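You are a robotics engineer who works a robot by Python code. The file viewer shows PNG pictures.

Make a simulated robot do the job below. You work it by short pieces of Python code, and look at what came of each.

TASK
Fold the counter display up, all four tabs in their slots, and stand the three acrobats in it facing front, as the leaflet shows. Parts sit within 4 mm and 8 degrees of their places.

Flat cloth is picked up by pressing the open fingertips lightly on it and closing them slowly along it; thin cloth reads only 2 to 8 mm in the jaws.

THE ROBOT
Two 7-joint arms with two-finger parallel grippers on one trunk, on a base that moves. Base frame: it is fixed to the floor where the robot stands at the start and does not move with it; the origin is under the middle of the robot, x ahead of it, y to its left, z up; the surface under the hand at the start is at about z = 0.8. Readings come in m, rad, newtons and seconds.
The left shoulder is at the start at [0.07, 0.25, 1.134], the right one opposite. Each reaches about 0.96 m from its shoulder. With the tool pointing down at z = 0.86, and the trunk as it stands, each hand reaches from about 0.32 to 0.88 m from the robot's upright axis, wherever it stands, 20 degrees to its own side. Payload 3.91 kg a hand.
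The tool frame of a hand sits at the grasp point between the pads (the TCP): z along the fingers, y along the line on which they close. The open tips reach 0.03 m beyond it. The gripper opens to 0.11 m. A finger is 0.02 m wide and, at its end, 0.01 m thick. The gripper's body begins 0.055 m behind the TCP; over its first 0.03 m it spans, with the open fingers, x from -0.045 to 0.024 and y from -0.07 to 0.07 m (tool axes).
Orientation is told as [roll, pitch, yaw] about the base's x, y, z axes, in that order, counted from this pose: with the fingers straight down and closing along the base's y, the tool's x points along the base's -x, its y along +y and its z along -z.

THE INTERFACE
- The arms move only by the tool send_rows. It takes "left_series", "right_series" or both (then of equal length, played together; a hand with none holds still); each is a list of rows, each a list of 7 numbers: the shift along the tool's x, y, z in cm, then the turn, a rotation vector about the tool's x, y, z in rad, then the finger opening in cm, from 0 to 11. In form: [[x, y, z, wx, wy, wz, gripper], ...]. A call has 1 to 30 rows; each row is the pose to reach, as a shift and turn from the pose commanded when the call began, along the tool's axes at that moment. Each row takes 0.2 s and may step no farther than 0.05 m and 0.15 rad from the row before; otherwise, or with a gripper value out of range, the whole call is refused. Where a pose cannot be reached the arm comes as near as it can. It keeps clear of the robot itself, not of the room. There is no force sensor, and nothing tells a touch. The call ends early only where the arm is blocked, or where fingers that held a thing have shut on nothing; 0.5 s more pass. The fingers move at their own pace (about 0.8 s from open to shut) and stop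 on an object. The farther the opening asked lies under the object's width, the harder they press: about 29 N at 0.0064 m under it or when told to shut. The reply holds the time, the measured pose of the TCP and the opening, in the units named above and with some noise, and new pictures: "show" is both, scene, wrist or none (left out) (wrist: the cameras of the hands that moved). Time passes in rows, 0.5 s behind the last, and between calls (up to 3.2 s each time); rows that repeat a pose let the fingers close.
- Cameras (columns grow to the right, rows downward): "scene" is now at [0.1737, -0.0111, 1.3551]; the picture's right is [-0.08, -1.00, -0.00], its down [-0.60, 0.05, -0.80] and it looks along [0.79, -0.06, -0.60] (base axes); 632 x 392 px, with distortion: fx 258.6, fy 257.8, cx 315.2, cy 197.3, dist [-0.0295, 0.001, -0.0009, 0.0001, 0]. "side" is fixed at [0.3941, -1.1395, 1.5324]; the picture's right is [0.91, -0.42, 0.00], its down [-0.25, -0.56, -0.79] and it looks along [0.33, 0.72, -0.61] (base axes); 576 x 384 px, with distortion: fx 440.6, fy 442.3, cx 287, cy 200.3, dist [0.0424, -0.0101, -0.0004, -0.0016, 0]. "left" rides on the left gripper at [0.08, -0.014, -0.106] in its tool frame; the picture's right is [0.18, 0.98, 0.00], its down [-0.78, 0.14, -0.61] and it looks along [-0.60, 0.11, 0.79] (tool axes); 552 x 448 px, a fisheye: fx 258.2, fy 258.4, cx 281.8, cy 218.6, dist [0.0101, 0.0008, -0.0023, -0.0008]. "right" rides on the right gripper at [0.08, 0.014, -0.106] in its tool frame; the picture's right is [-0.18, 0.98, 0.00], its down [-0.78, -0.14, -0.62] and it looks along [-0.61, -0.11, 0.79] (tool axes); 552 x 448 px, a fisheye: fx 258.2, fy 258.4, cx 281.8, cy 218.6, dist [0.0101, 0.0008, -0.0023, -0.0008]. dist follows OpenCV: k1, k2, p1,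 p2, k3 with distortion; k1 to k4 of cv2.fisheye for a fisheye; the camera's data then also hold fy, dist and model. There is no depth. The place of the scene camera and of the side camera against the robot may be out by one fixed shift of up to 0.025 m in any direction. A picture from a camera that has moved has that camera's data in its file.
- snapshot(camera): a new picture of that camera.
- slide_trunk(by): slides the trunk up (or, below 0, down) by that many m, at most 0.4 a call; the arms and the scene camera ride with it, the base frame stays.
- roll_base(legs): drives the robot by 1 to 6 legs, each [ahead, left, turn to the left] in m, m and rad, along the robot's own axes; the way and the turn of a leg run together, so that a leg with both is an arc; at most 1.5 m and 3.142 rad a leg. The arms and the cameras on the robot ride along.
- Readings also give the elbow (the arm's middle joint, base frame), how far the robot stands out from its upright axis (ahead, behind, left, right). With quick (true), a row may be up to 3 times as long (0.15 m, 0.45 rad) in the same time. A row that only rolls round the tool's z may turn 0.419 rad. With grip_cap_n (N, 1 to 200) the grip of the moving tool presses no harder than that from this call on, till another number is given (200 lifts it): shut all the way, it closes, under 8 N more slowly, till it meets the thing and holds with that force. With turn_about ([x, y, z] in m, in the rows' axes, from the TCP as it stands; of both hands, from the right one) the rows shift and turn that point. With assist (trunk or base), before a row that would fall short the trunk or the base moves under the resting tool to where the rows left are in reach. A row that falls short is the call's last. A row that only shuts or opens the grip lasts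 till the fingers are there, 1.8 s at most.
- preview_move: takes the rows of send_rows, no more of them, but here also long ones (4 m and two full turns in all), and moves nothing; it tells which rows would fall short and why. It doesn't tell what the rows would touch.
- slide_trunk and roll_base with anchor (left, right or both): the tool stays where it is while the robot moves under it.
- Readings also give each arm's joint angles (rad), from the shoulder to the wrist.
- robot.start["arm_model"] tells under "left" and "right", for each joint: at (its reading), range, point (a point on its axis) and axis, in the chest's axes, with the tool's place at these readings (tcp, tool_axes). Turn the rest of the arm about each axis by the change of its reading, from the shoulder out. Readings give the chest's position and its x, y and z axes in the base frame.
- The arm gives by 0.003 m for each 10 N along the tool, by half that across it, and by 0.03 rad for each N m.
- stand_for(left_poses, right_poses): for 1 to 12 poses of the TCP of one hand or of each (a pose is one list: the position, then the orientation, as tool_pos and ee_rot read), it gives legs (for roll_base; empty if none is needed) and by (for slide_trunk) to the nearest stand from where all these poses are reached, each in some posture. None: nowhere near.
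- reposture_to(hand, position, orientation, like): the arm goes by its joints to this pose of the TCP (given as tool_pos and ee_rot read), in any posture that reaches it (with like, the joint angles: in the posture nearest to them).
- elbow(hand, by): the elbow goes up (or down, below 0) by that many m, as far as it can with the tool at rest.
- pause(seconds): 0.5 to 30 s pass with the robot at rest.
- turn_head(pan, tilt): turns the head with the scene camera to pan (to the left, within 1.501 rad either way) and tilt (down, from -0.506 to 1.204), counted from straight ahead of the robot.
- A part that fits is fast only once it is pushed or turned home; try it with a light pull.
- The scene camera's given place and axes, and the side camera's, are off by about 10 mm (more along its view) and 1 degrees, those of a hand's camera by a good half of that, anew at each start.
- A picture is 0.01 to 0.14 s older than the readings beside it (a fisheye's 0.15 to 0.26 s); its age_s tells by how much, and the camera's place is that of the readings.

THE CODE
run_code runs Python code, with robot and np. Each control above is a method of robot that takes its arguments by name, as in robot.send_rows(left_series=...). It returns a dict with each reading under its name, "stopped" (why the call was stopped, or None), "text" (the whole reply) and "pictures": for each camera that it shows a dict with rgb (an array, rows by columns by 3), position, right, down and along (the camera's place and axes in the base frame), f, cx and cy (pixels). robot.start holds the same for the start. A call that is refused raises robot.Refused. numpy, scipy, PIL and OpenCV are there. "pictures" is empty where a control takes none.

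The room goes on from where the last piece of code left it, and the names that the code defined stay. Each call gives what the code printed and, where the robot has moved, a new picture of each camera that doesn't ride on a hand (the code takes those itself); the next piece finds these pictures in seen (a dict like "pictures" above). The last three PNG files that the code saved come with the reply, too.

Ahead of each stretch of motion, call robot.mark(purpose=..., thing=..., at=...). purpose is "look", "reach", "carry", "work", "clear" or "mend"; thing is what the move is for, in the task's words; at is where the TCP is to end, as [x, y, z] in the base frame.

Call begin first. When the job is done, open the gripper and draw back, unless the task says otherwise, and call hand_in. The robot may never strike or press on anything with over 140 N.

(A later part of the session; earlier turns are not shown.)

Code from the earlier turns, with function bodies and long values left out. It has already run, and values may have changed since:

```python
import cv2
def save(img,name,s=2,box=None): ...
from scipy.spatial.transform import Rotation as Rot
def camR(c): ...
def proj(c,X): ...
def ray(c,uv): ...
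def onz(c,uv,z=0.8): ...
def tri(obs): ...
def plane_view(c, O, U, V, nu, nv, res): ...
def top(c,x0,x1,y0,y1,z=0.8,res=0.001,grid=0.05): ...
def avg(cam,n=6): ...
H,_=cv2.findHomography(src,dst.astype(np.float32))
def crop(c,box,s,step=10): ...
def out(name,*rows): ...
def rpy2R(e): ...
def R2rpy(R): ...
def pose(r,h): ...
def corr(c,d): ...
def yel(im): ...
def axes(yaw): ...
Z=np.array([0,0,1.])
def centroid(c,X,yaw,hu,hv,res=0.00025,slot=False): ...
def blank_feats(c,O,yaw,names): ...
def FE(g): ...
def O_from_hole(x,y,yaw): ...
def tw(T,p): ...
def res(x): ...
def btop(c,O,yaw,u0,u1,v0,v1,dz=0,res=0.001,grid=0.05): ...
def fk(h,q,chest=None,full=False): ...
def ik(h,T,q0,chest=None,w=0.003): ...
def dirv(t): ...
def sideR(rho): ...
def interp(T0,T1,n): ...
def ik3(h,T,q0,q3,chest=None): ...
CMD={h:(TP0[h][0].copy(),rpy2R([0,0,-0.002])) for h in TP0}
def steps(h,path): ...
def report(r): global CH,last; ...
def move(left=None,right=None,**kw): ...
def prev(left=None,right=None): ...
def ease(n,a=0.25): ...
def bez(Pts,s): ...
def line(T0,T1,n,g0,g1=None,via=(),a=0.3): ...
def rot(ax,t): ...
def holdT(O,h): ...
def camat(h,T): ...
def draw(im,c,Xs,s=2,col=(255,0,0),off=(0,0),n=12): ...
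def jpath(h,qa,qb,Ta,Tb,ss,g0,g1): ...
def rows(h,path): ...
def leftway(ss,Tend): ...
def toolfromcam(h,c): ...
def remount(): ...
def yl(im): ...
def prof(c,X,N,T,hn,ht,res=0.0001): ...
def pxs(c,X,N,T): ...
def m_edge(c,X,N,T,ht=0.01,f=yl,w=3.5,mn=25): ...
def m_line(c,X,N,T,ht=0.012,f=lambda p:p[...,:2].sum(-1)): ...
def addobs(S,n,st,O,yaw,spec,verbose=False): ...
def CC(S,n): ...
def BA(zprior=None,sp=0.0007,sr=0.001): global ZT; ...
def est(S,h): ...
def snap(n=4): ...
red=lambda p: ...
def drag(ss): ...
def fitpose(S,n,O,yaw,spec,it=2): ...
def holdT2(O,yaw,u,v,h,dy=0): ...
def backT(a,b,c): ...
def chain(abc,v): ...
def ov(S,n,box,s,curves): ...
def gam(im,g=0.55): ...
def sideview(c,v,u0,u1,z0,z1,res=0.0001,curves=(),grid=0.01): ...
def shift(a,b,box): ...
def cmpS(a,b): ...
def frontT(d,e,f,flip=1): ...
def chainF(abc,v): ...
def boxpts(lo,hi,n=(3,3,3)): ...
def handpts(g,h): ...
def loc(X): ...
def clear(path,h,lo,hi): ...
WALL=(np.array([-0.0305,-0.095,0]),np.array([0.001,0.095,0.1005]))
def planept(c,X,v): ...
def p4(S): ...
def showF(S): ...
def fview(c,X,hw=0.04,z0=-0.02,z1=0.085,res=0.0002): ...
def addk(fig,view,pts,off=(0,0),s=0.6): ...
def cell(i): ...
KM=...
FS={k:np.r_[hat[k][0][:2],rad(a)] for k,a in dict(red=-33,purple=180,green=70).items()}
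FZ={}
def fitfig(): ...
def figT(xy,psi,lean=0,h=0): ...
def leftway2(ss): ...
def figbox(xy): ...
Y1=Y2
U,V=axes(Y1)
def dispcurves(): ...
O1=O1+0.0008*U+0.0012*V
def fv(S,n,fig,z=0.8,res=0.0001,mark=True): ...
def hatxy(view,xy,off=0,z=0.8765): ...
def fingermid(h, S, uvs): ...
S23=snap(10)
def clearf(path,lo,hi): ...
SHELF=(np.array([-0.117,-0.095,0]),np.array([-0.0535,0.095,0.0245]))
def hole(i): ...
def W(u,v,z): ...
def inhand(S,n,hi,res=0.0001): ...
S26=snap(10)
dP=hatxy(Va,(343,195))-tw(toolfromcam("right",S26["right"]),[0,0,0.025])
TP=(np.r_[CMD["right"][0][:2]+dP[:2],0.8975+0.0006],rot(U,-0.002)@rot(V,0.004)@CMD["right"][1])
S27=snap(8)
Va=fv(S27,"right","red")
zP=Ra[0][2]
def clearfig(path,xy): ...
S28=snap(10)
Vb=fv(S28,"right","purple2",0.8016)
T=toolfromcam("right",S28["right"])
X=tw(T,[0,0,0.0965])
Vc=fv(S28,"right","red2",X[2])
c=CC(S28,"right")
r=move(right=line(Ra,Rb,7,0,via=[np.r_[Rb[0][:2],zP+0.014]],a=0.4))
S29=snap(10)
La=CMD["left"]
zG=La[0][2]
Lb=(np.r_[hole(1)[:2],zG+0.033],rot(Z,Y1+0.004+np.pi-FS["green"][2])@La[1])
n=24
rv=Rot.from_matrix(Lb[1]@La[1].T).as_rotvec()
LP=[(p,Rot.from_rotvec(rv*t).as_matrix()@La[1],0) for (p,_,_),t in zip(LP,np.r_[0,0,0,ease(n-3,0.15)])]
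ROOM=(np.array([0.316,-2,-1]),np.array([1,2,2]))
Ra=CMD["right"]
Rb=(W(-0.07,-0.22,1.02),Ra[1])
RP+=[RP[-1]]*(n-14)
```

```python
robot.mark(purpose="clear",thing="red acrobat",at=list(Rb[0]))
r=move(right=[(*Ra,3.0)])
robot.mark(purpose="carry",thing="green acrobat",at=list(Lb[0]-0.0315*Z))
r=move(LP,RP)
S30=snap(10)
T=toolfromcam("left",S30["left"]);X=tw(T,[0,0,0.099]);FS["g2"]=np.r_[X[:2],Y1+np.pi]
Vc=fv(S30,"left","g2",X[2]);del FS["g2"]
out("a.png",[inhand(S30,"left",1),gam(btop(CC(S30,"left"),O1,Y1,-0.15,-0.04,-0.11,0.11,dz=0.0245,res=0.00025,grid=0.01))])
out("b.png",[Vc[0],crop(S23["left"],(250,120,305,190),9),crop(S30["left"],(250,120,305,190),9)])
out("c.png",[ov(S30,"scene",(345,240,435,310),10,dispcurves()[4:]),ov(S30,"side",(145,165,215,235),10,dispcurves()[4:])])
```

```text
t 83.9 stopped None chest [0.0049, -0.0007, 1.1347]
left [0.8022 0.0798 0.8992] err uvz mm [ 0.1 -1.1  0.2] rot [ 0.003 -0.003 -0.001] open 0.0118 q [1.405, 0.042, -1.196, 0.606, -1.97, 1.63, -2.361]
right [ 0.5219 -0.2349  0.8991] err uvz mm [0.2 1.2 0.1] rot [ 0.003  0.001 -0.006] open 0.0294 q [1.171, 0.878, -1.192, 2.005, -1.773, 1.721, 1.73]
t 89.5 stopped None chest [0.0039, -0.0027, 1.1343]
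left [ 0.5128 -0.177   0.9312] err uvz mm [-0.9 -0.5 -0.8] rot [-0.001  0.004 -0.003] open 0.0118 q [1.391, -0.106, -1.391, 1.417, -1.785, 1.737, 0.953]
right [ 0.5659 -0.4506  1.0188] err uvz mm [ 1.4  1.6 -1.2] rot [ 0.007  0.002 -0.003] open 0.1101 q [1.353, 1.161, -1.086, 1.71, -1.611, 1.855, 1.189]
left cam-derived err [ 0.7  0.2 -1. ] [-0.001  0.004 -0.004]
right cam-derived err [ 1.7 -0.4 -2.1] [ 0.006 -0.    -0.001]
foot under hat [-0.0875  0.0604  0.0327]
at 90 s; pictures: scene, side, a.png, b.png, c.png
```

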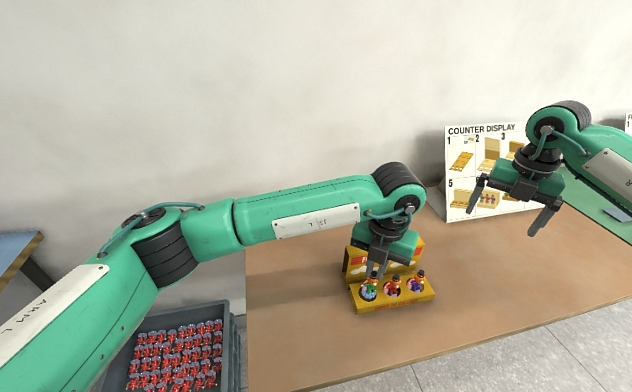

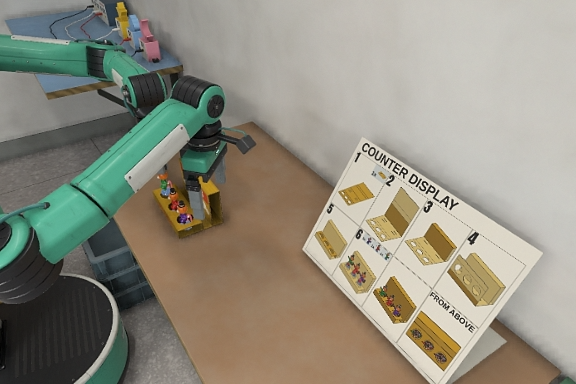

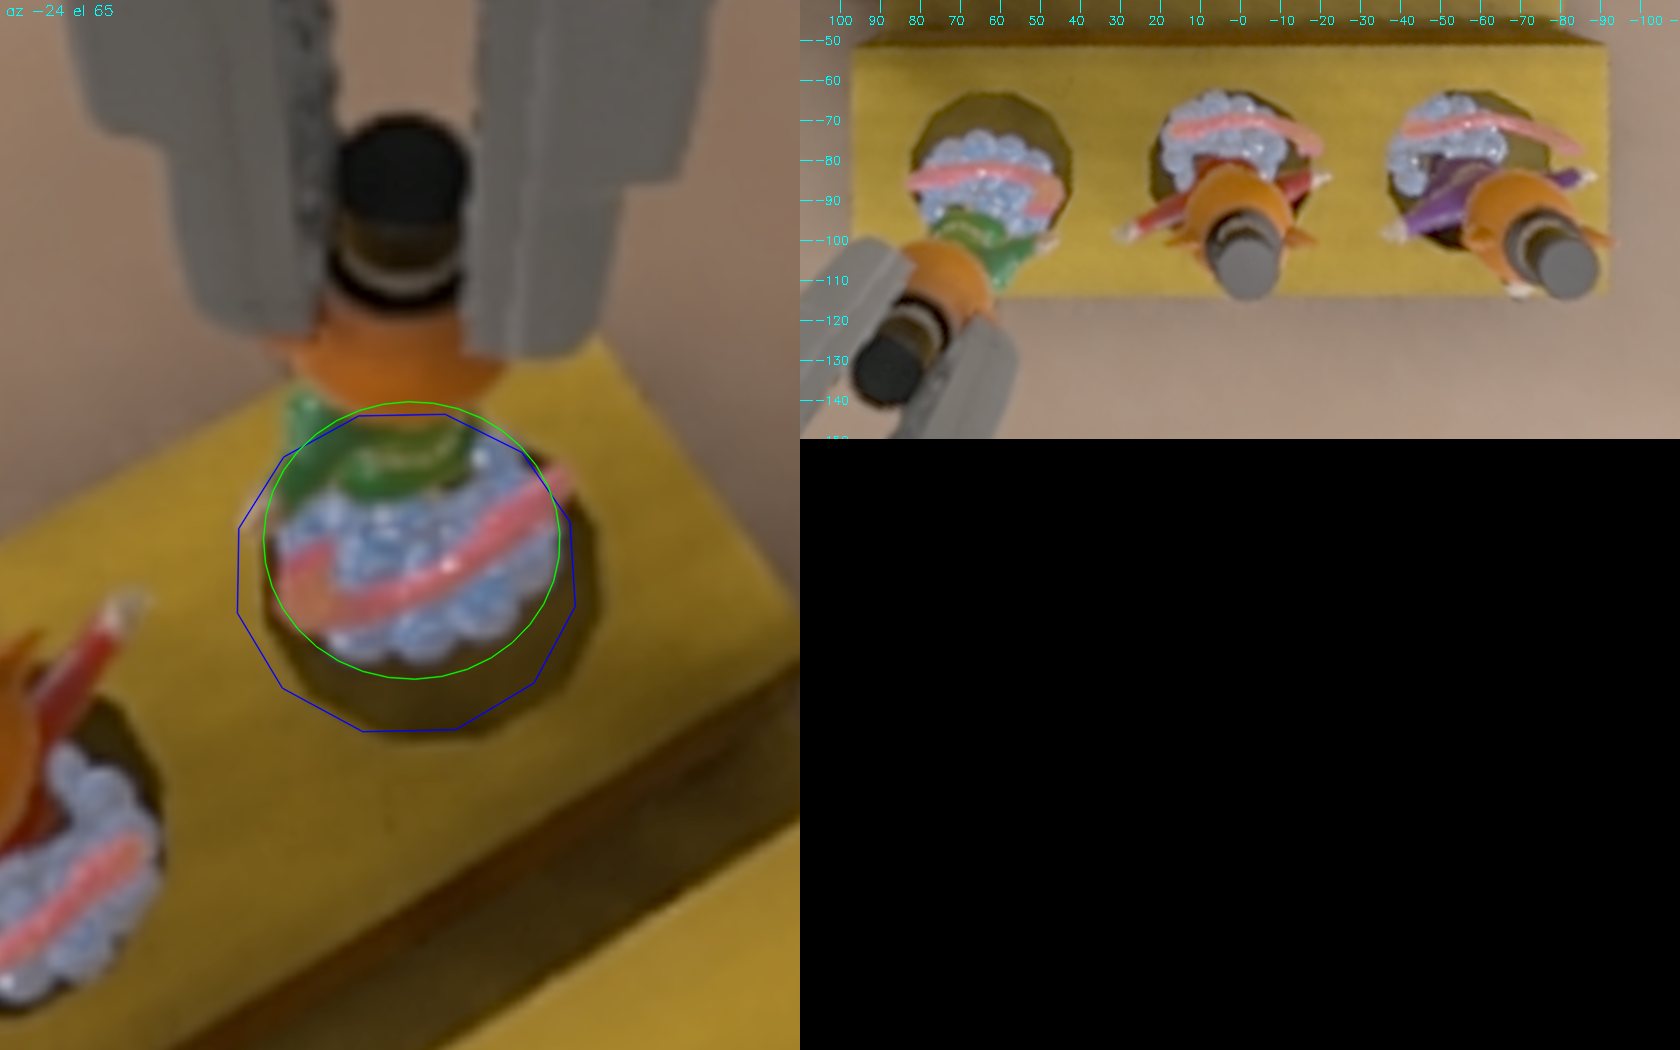

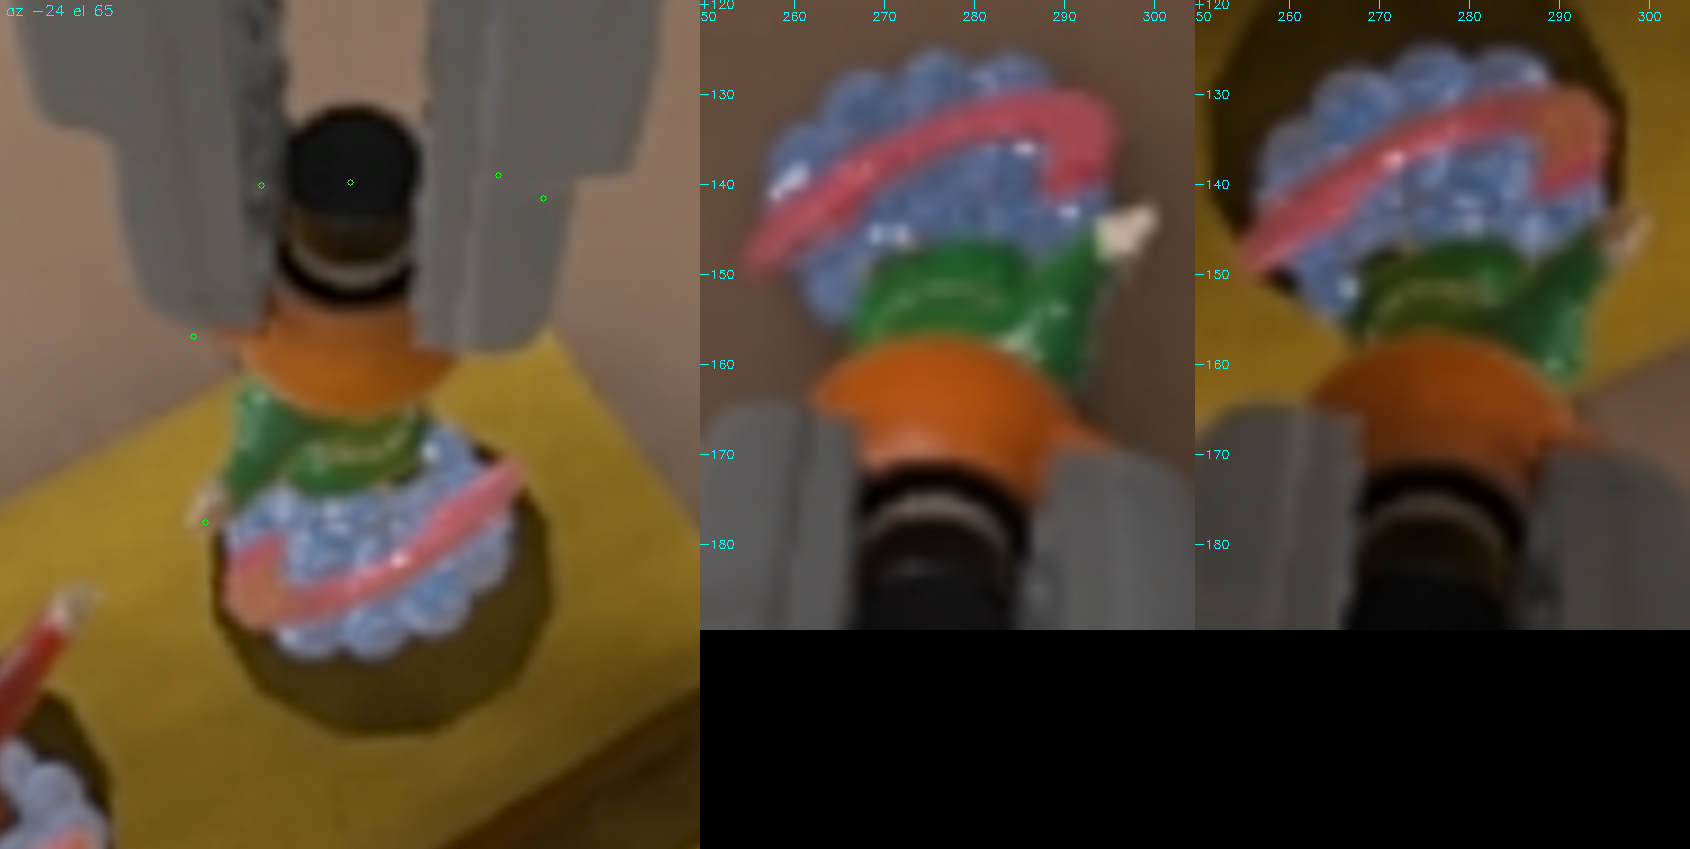

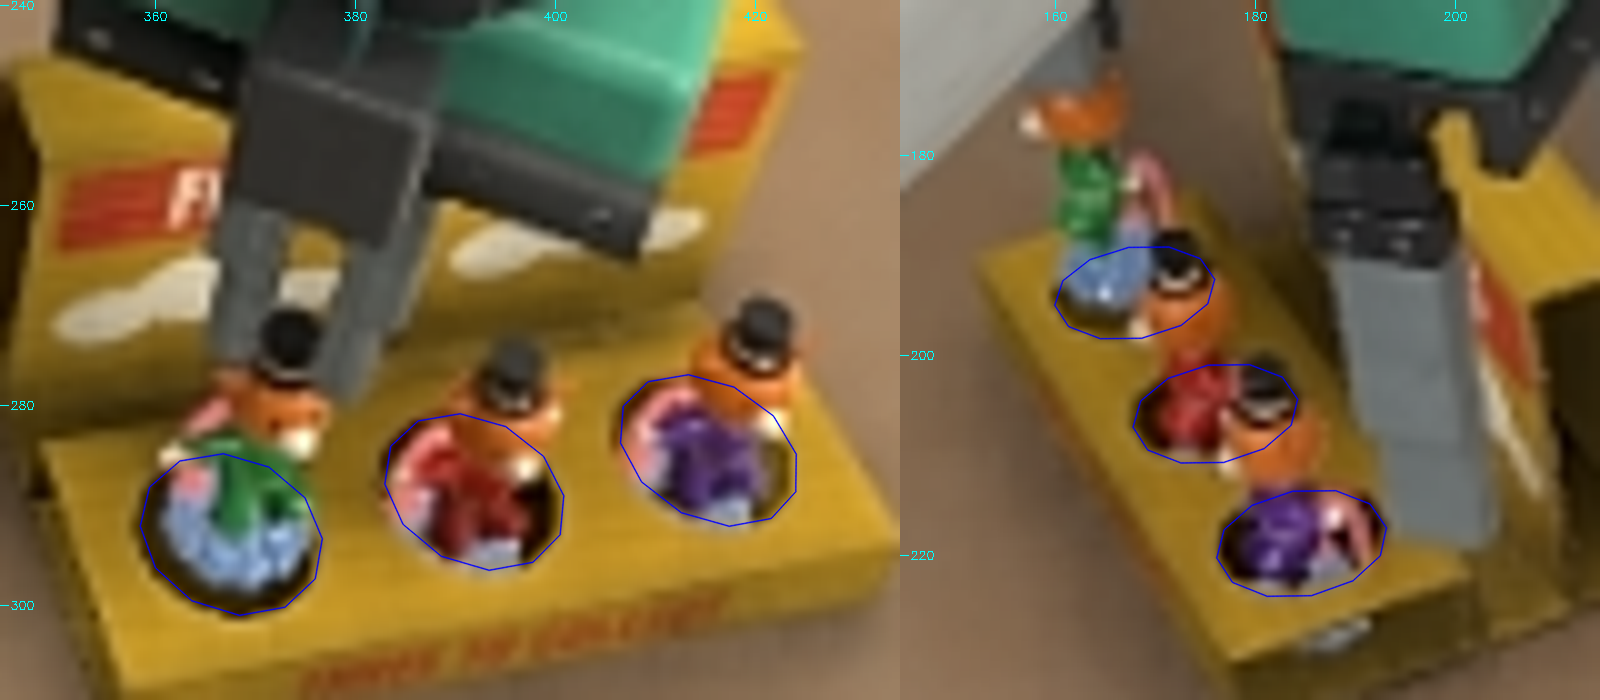

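```python
La=CMD["left"];Lb=(np.r_[(La[0]+0.0031*U+0.0015*V)[:2],zG+0.0018],La[1])
LP=line(La,Lb,8,0,via=[np.r_[Lb[0][:2],zG+0.031],np.r_[Lb[0][:2],zG+0.014]],a=0.4)
r=move(LP)
S31=snap(10)
print("display shift",shift(S30["scene"],S31["scene"],(385,296,440,312)))
out("a.png",[inhand(S31,"left",1),gam(btop(CC(S31,"left"),O1,Y1,-0.15,-0.04,-0.11,0.11,dz=0.0245,res=0.00025,grid=0.01))])
def deckpose(S,n,vs1,vs2,ends=(-0.095,0.095)):
    c=CC(S,n)
    a=np.array([loc(m_edge(c,O1+0.0245*Z-0.0525*U+v*V,U,V,0.005,mn=5)[0]) for v in vs1]);b=np.array([loc(m_edge(c,O1+0.0245*Z-0.1155*U+v*V,U,V,0.005)[0]) for v in vs2])
    e=[loc(m_edge(c,O1+0.0245*Z-0.064*U+v*V,V,U,0.005)[0])[1] for v in ends]
    k=np.polyfit(a[:,1],a[:,0],1)
    print("deck centre u",(k[1]+(b[:,0]-k[0]*b[:,1]).mean())/2,"v",np.mean(e),"yaw",-k[0],a[:,0],b[:,0],e)
deckpose(S31,"left",(-0.07,-0.03,0.03,0.08),(-0.035,0.03,0.045))
```

```text
t 91.6 stopped None chest [0.0037, -0.0026, 1.1343]
left [ 0.5157 -0.1761  0.899 ] err uvz mm [-1.  -1.4 -1.8] rot [ 0.001  0.003 -0.003] open 0.0118 q [1.356, -0.101, -1.426, 1.405, -1.817, 1.696, 0.939]
right [ 0.5658 -0.4506  1.0189] err uvz mm [ 1.3  1.6 -1.1] rot [ 0.007  0.002 -0.003] open 0.1101 q [1.353, 1.162, -1.086, 1.71, -1.611, 1.855, 1.189]
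left cam-derived err [ 0.2 -1.2 -0.3] [-0.001  0.002 -0.004]
right cam-derived err [ 1.5 -0.3 -2. ] [ 0.006 -0.001 -0.001]
display shift [ 0.11 -0.01]
foot under hat [-0.0848  0.0605  0.0022]
deck centre u -0.08410532748085255 v 0.0017937901024912134 yaw 0.004981798677941351 [-0.053  -0.0531 -0.0534 -0.0537] [-0.1148 -0.115  -0.1151] [np.float64(-0.09229671888776066), np.float64(0.09588429909274308)]
at 92 s; pictures: scene, side, a.png
```

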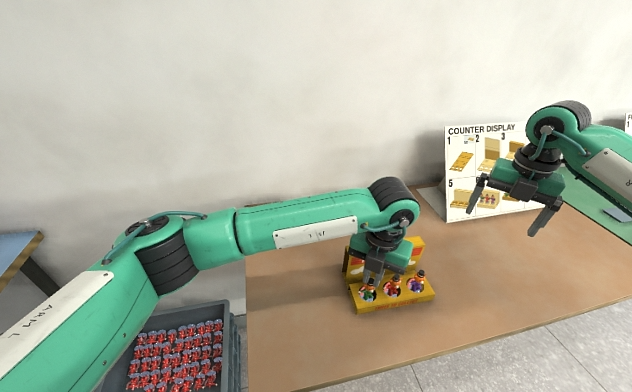

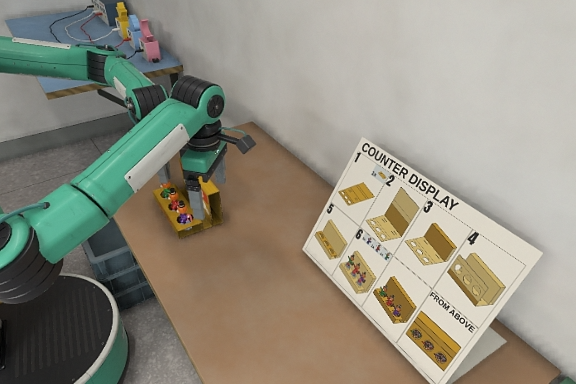

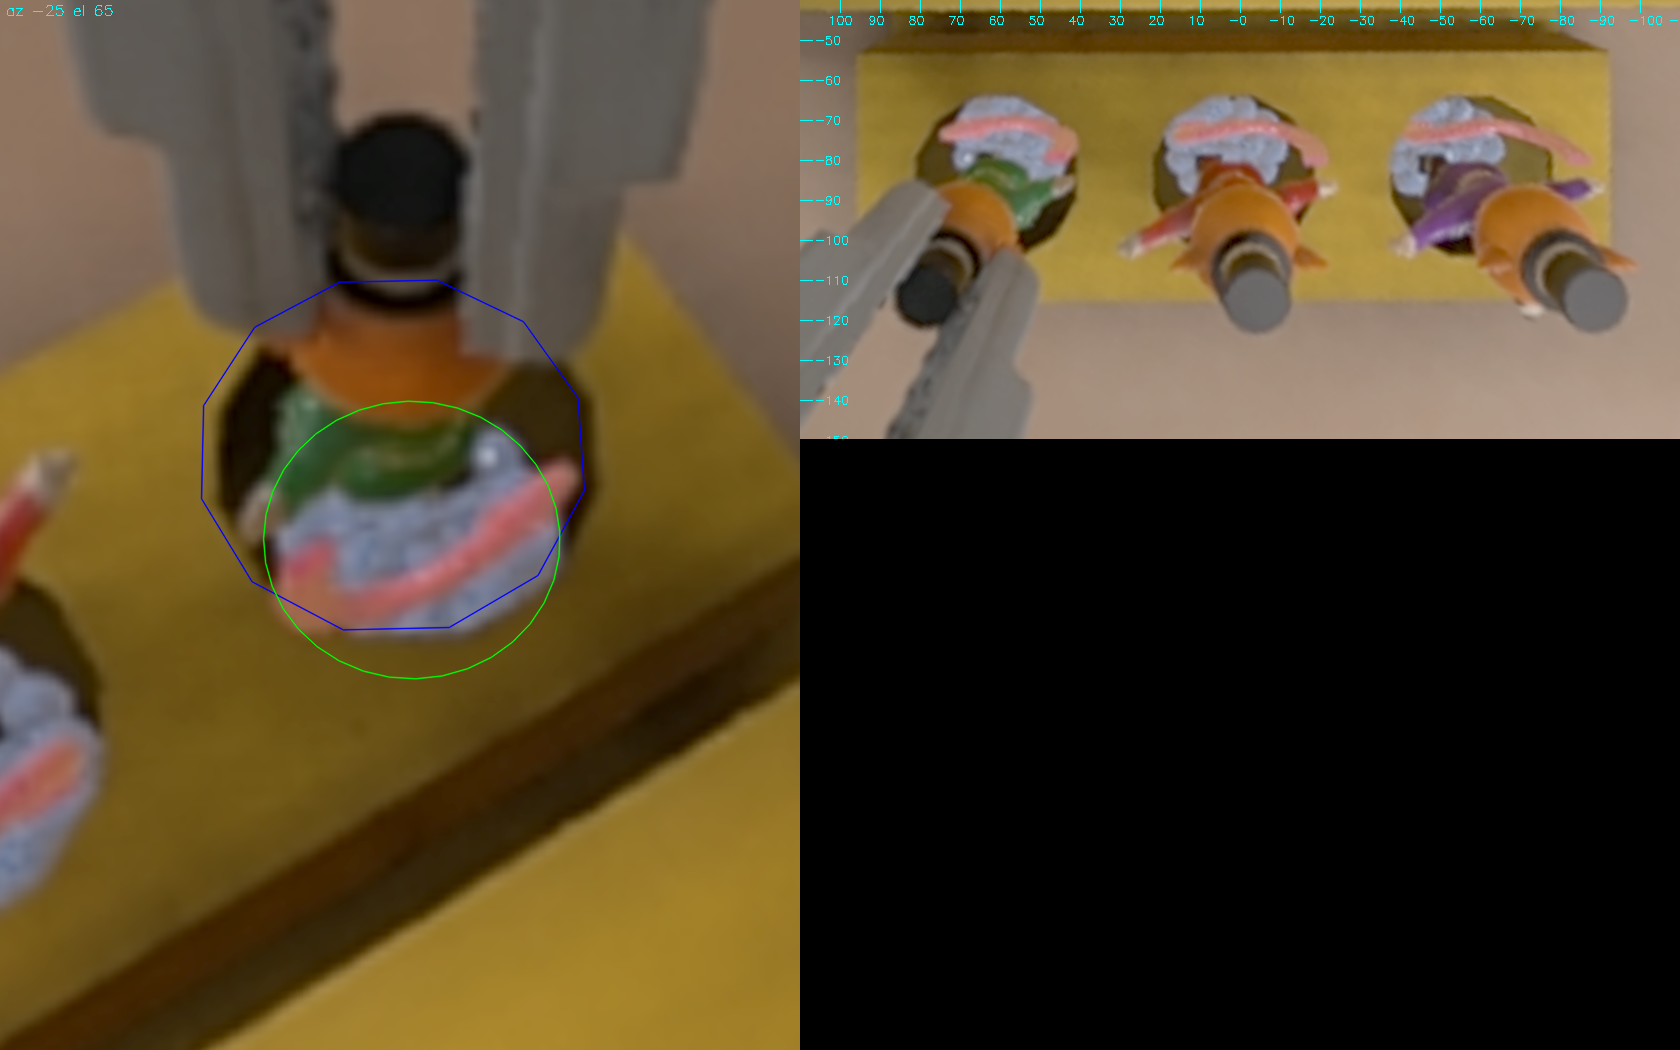

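```python
La=CMD["left"];Lb=(La[0]+0.06*Z,La[1])
LP=line(La,Lb,6,3.0,a=0.35)
LP=[(*La,3.0)]+[(p,R,g) for (p,R,_),g in zip(LP,[3,3,3,4.5,7,9])]
print(clear(LP,"left",*WALL),clear(LP,"left",*figbox(hole(0))))
robot.mark(purpose="clear",thing="green acrobat",at=list(W(-0.11,0.19,1.02)))
r=move(LP)
S32=snap(12)
deckpose(S32,"left",(-0.07,-0.03,0.03,0.08),(-0.08,-0.035,-0.02))
VV=[]
for i,k in zip((1,0,-1),("green2","red2","purple2")):
    FS[k]=np.r_[hole(i)[:2],Y1+np.pi];FZ[k]=0.8016;VV.append(fv(S32,"left",k,0.8016,res=0.000125))
out("a.png",[v[0] for v in VV])
out("b.png",[gam(btop(CC(S32,"left"),O1,Y1,-0.14,0.03,-0.12,0.12,dz=0.0245,res=0.00018,grid=0.01),0.75)])
save(S32["right"]["rgb"],"c.png",2)
```

```text
[27. 27. 27. 31. 31. 32. 33.] [ 8.  8. 11. 25. 39. 50. 54.]
t 93.9 stopped None chest [0.0031, -0.0036, 1.1327]
left [ 0.516  -0.1768  0.9597] err uvz mm [-0.8 -2.2 -1.1] rot [ 0.004  0.    -0.003] open 0.0897 q [1.466, -0.108, -1.401, 1.407, -1.71, 1.735, 0.956]
right [ 0.5658 -0.4507  1.0187] err uvz mm [ 1.3  1.5 -1.3] rot [ 0.007  0.002 -0.003] open 0.1101 q [1.354, 1.161, -1.086, 1.71, -1.611, 1.857, 1.189]
left cam-derived err [ 0.4 -2.2 -1.5] [ 0.002  0.    -0.003]
right cam-derived err [ 1.6 -0.4 -2.1] [ 0.006 -0.    -0.001]
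deck centre u -0.08322180124177515 v 0.0018280944094964668 yaw 0.005468619716168266 [-0.0523 -0.0526 -0.0527 -0.0532] [-0.1115 -0.1145 -0.1146] [np.float64(-0.09289414207611514), np.float64(0.09655033089510807)]
at 94 s; pictures: scene, side, a.png, b.png, c.png
```

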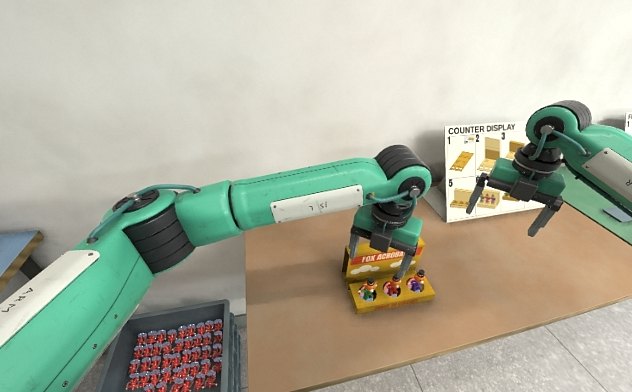

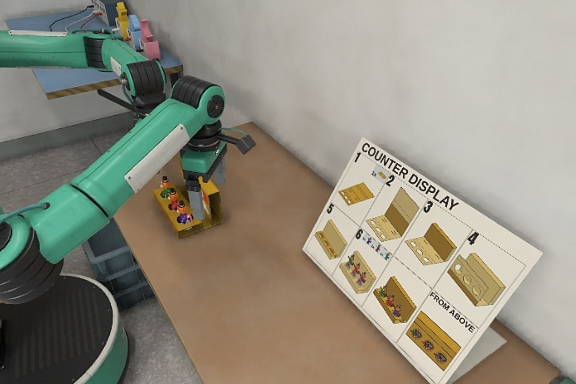

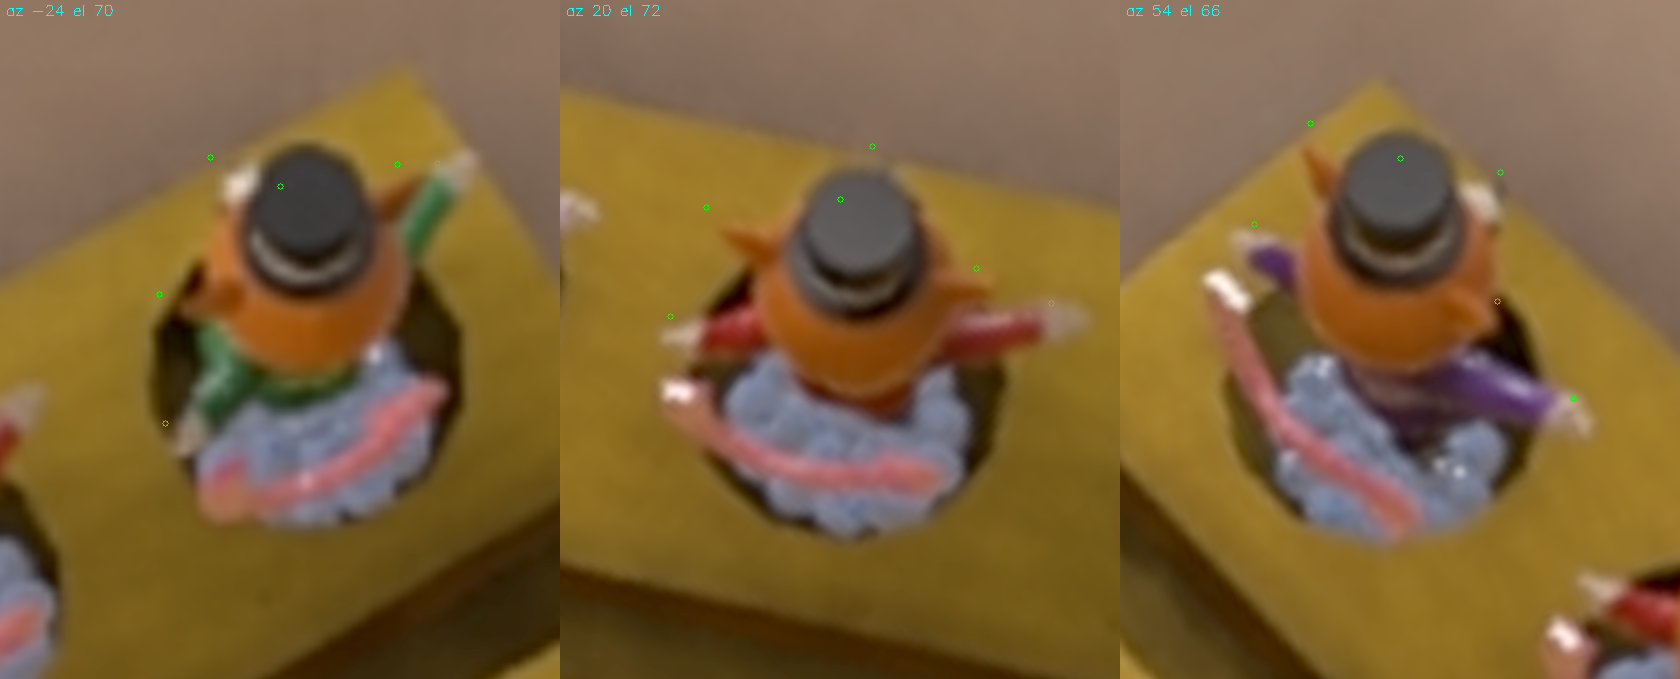

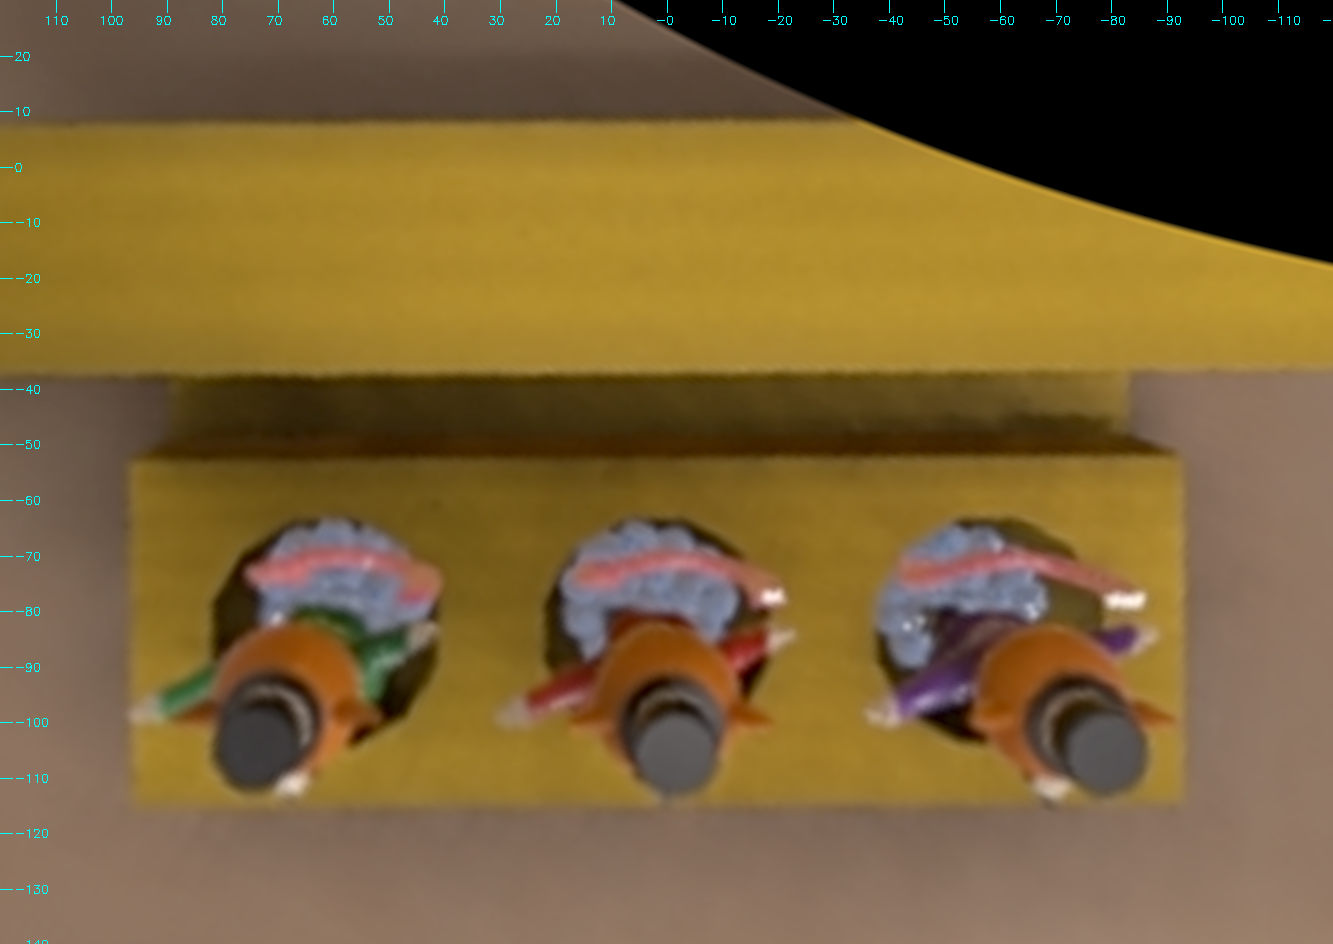

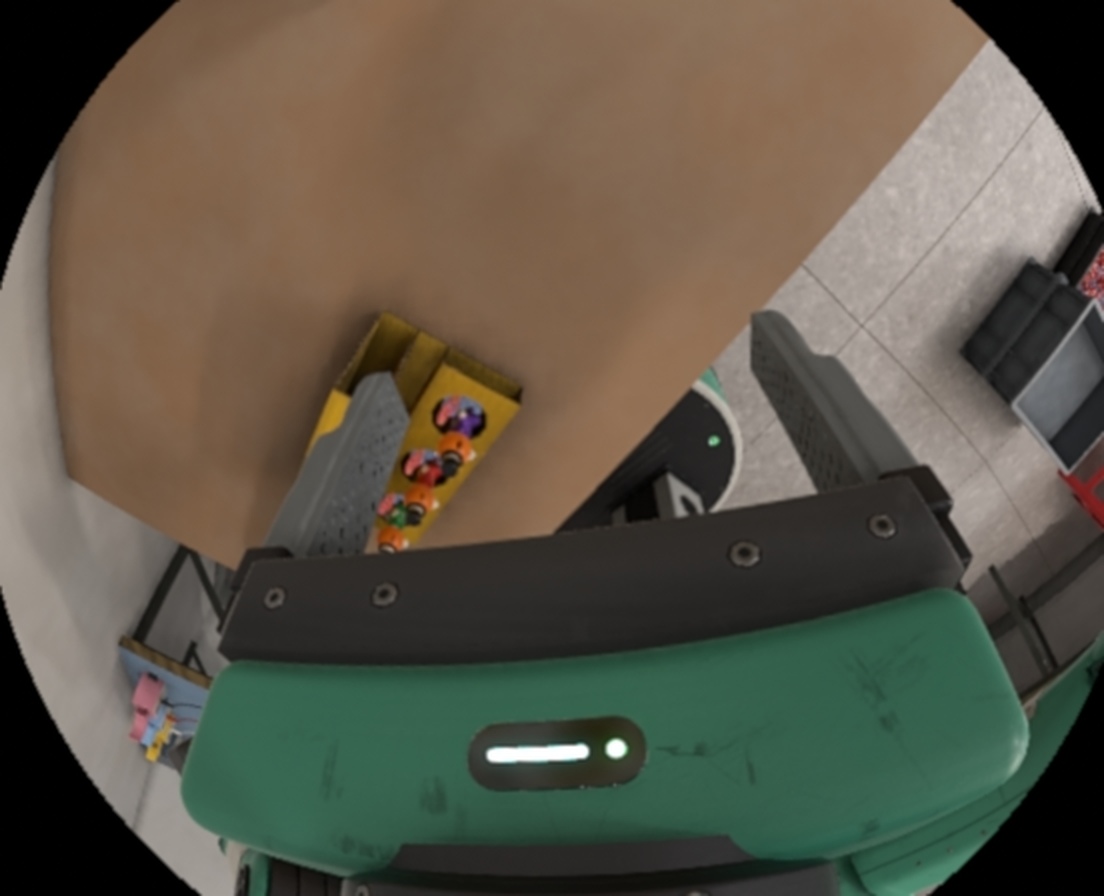

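```python
c=CC(S32,"left")
for nm,hv,ha,e1,e2 in [("green",61.8,(-104.3,73.0),(-99.3,90.5),(-99.0,51.0)),("red",1.8,(-105,-1.0),(-99.5,18.5),(-99.5,-19.5)),("purple",-58.2,(-105,-78.5),(-99.2,-53.5),(-99.2,-91.5))]:
    f=lambda a,z: loc(onz(c,proj(c,O1+0.0245*Z+a[0]/1000*U+a[1]/1000*V),z)[0])*1000
    h=f(ha,0.8782);d=f(e1,0.866)-f(e2,0.866)
    print(nm,"foot centre off hole (u,v) mm",round(h[0]+2.3+83.5,1),round(h[1]-hv,1),"turn deg",round(np.degrees(np.arctan2(-d[0],d[1])-0.005),1))
La=CMD["left"];Lb=(W(-0.11,0.21,1.03),La[1])
LP=line(La,Lb,8,9,11,via=[La[0]+0.05*Z],a=0.35)
assert prev(LP)["text"]=="every row is in reach" and clear(LP,"left",*WALL).min()>20
robot.mark(purpose="clear",thing="counter display",at=list(Lb[0]))
r=move(LP)
S33=snap(12)
out("a.png",[crop(S33["scene"],(330,225,450,325),8),ov(S33,"scene",(330,225,450,325),6,dispcurves()[:4])])
Lf=cv2.warpPerspective(S33["side"]["rgb"],np.array([[3,0,-1230*3],[0,3,-800*3],[0,0,1.]])@H,(1200,840),flags=cv2.INTER_CUBIC)
for i in (1,0,-1):
    for k in ("hR","hL","nose","hat"):
        u=-85.6-1.8-KM[k][0]*1000;v=60*i-KM[k][1]*1000
        cv2.circle(Lf,(int((1248+(95-v)/190*362-1230)*3),int((826+(0.75-u)/117.6*225-800)*3)),5,(0,255,255),1)
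out("b.png",Lf)
cv=[chain((90,90,90),-0.095),chainF((90,90,90),-0.095)]
out("c.png",[sideview(CC(S33,"right"),-0.095,-0.135,0.02,-0.02,0.115,res=0.0002,curves=cv),sideview(CC(S29,"side"),-0.095,-0.135,0.02,-0.02,0.115,res=0.0002,curves=cv)])
```

```text
green foot centre off hole (u,v) mm 0.7 -0.9 turn deg 0.1
red foot centre off hole (u,v) mm 0.1 1.2 turn deg -0.3
purple foot centre off hole (u,v) mm 0.1 0.4 turn deg -0.3
every row is in reach
t 95.7 stopped None chest [0.0047, -0.0007, 1.1339]
left [ 0.4731 -0.0318  1.0282] err uvz mm [-1.3 -1.6 -1.8] rot [ 0.003 -0.003 -0.004] open 0.1078 q [1.618, 0.262, -1.396, 1.855, -1.482, 1.742, 1.068]
right [ 0.5657 -0.4506  1.019 ] err uvz mm [ 1.2  1.6 -1. ] rot [ 0.007  0.002 -0.003] open 0.1101 q [1.361, 1.164, -1.098, 1.709, -1.607, 1.848, 1.185]
left cam-derived err [-0.3 -0.1 -2.7] [ 0.004 -0.002 -0.003]
right cam-derived err [ 1.5 -0.3 -1.9] [ 0.006 -0.001 -0.001]
at 96 s; pictures: scene, side, a.png, b.png, c.png
```

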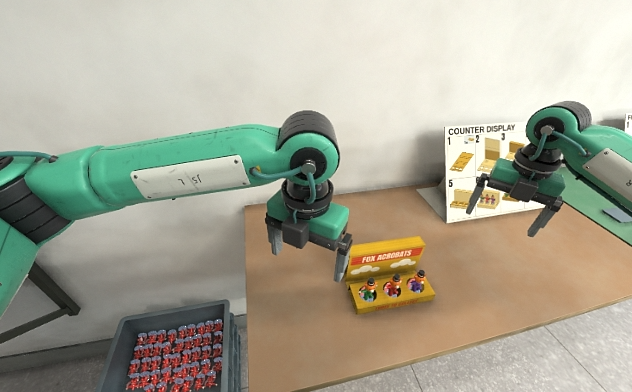

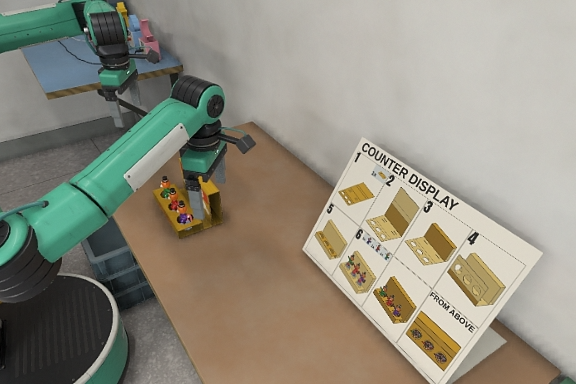

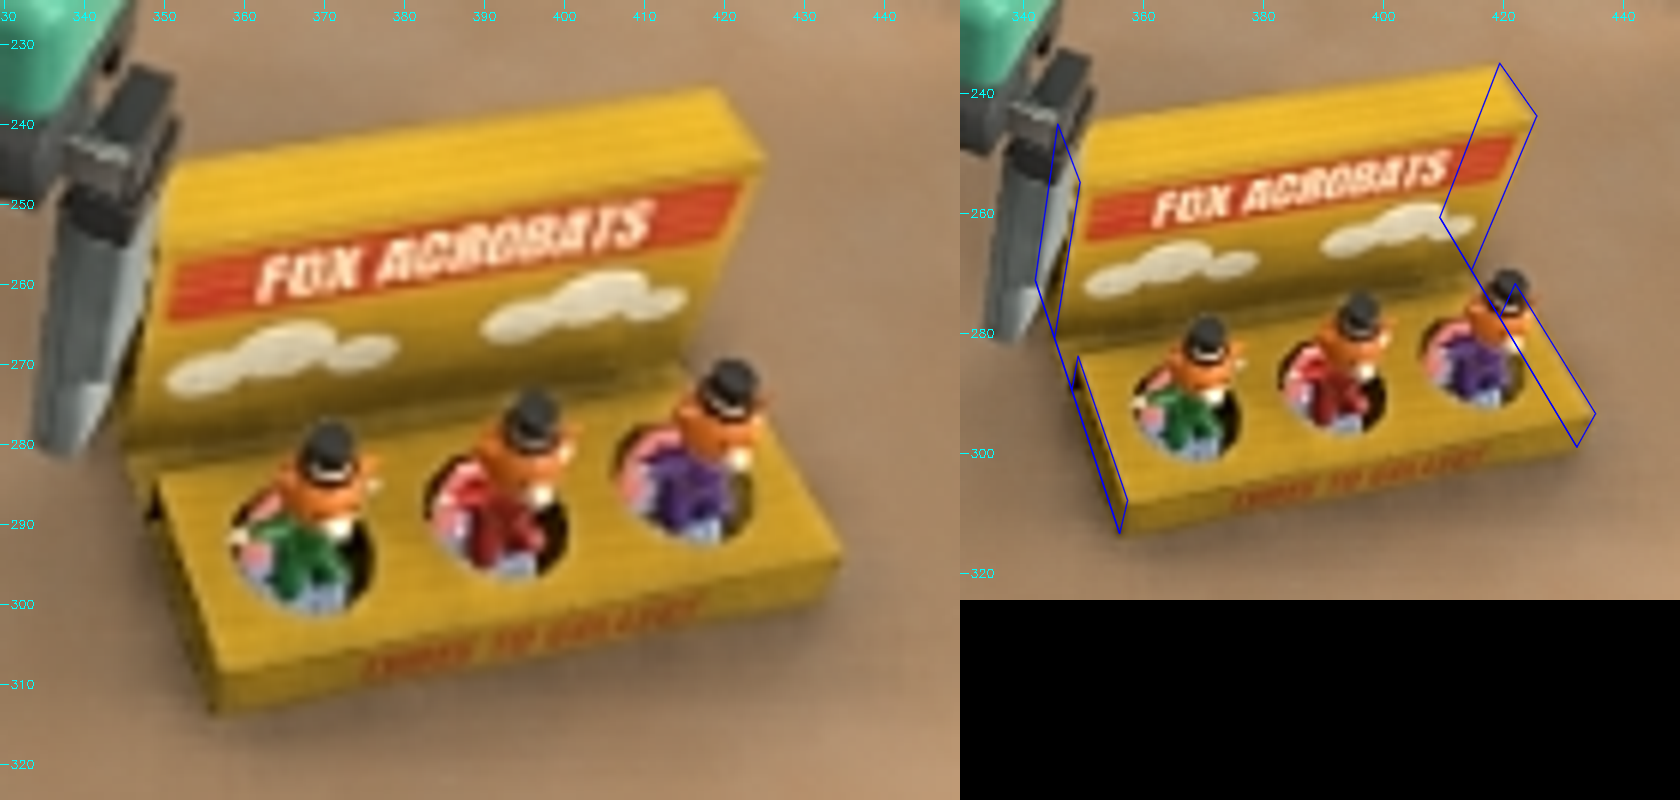

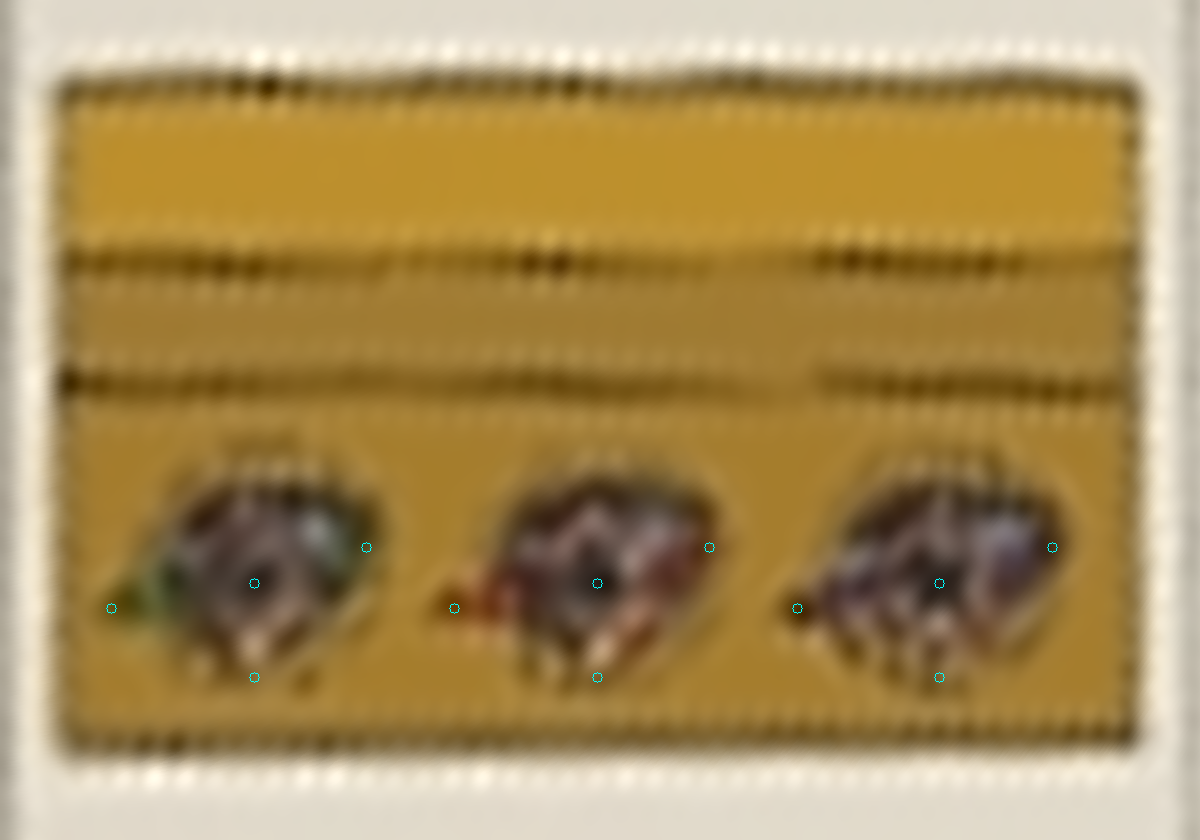

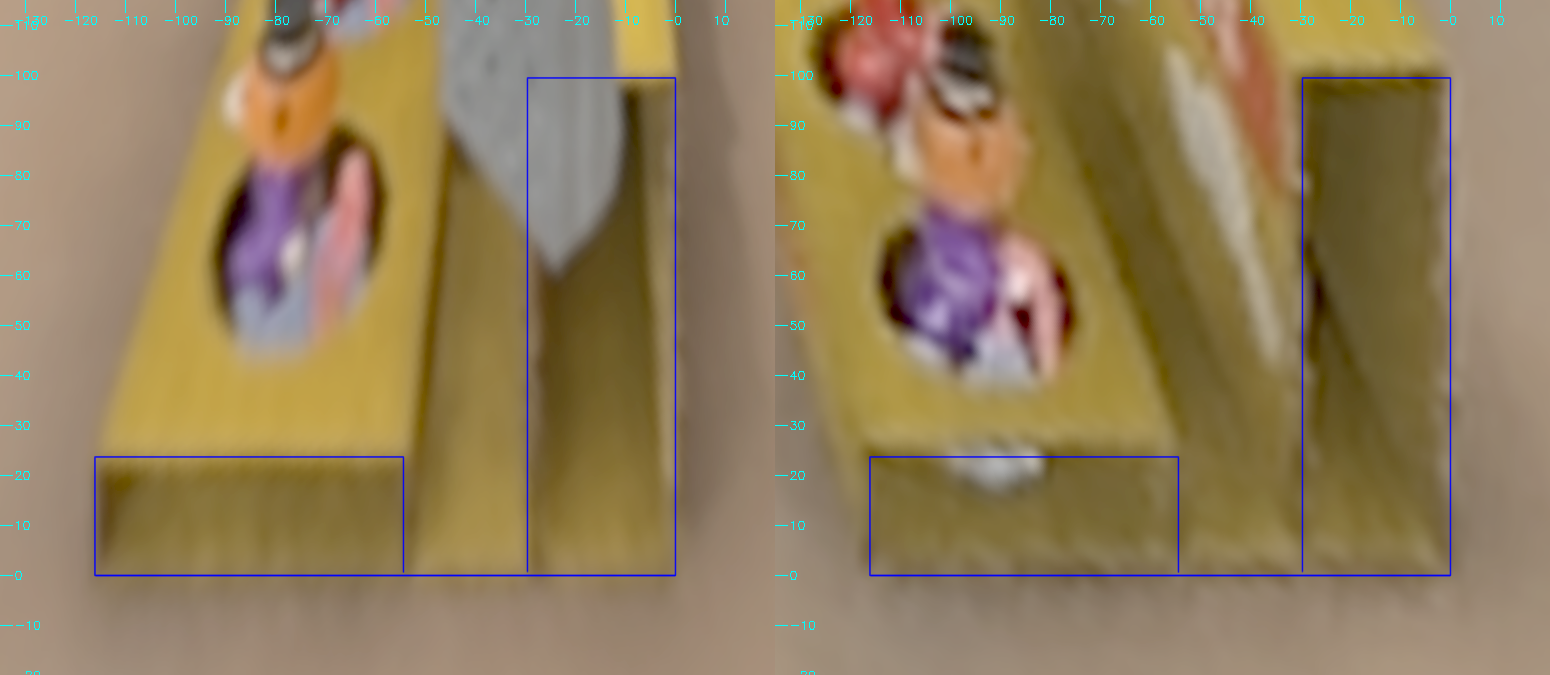

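Request:
hand_in()

```text
Handed in.
```

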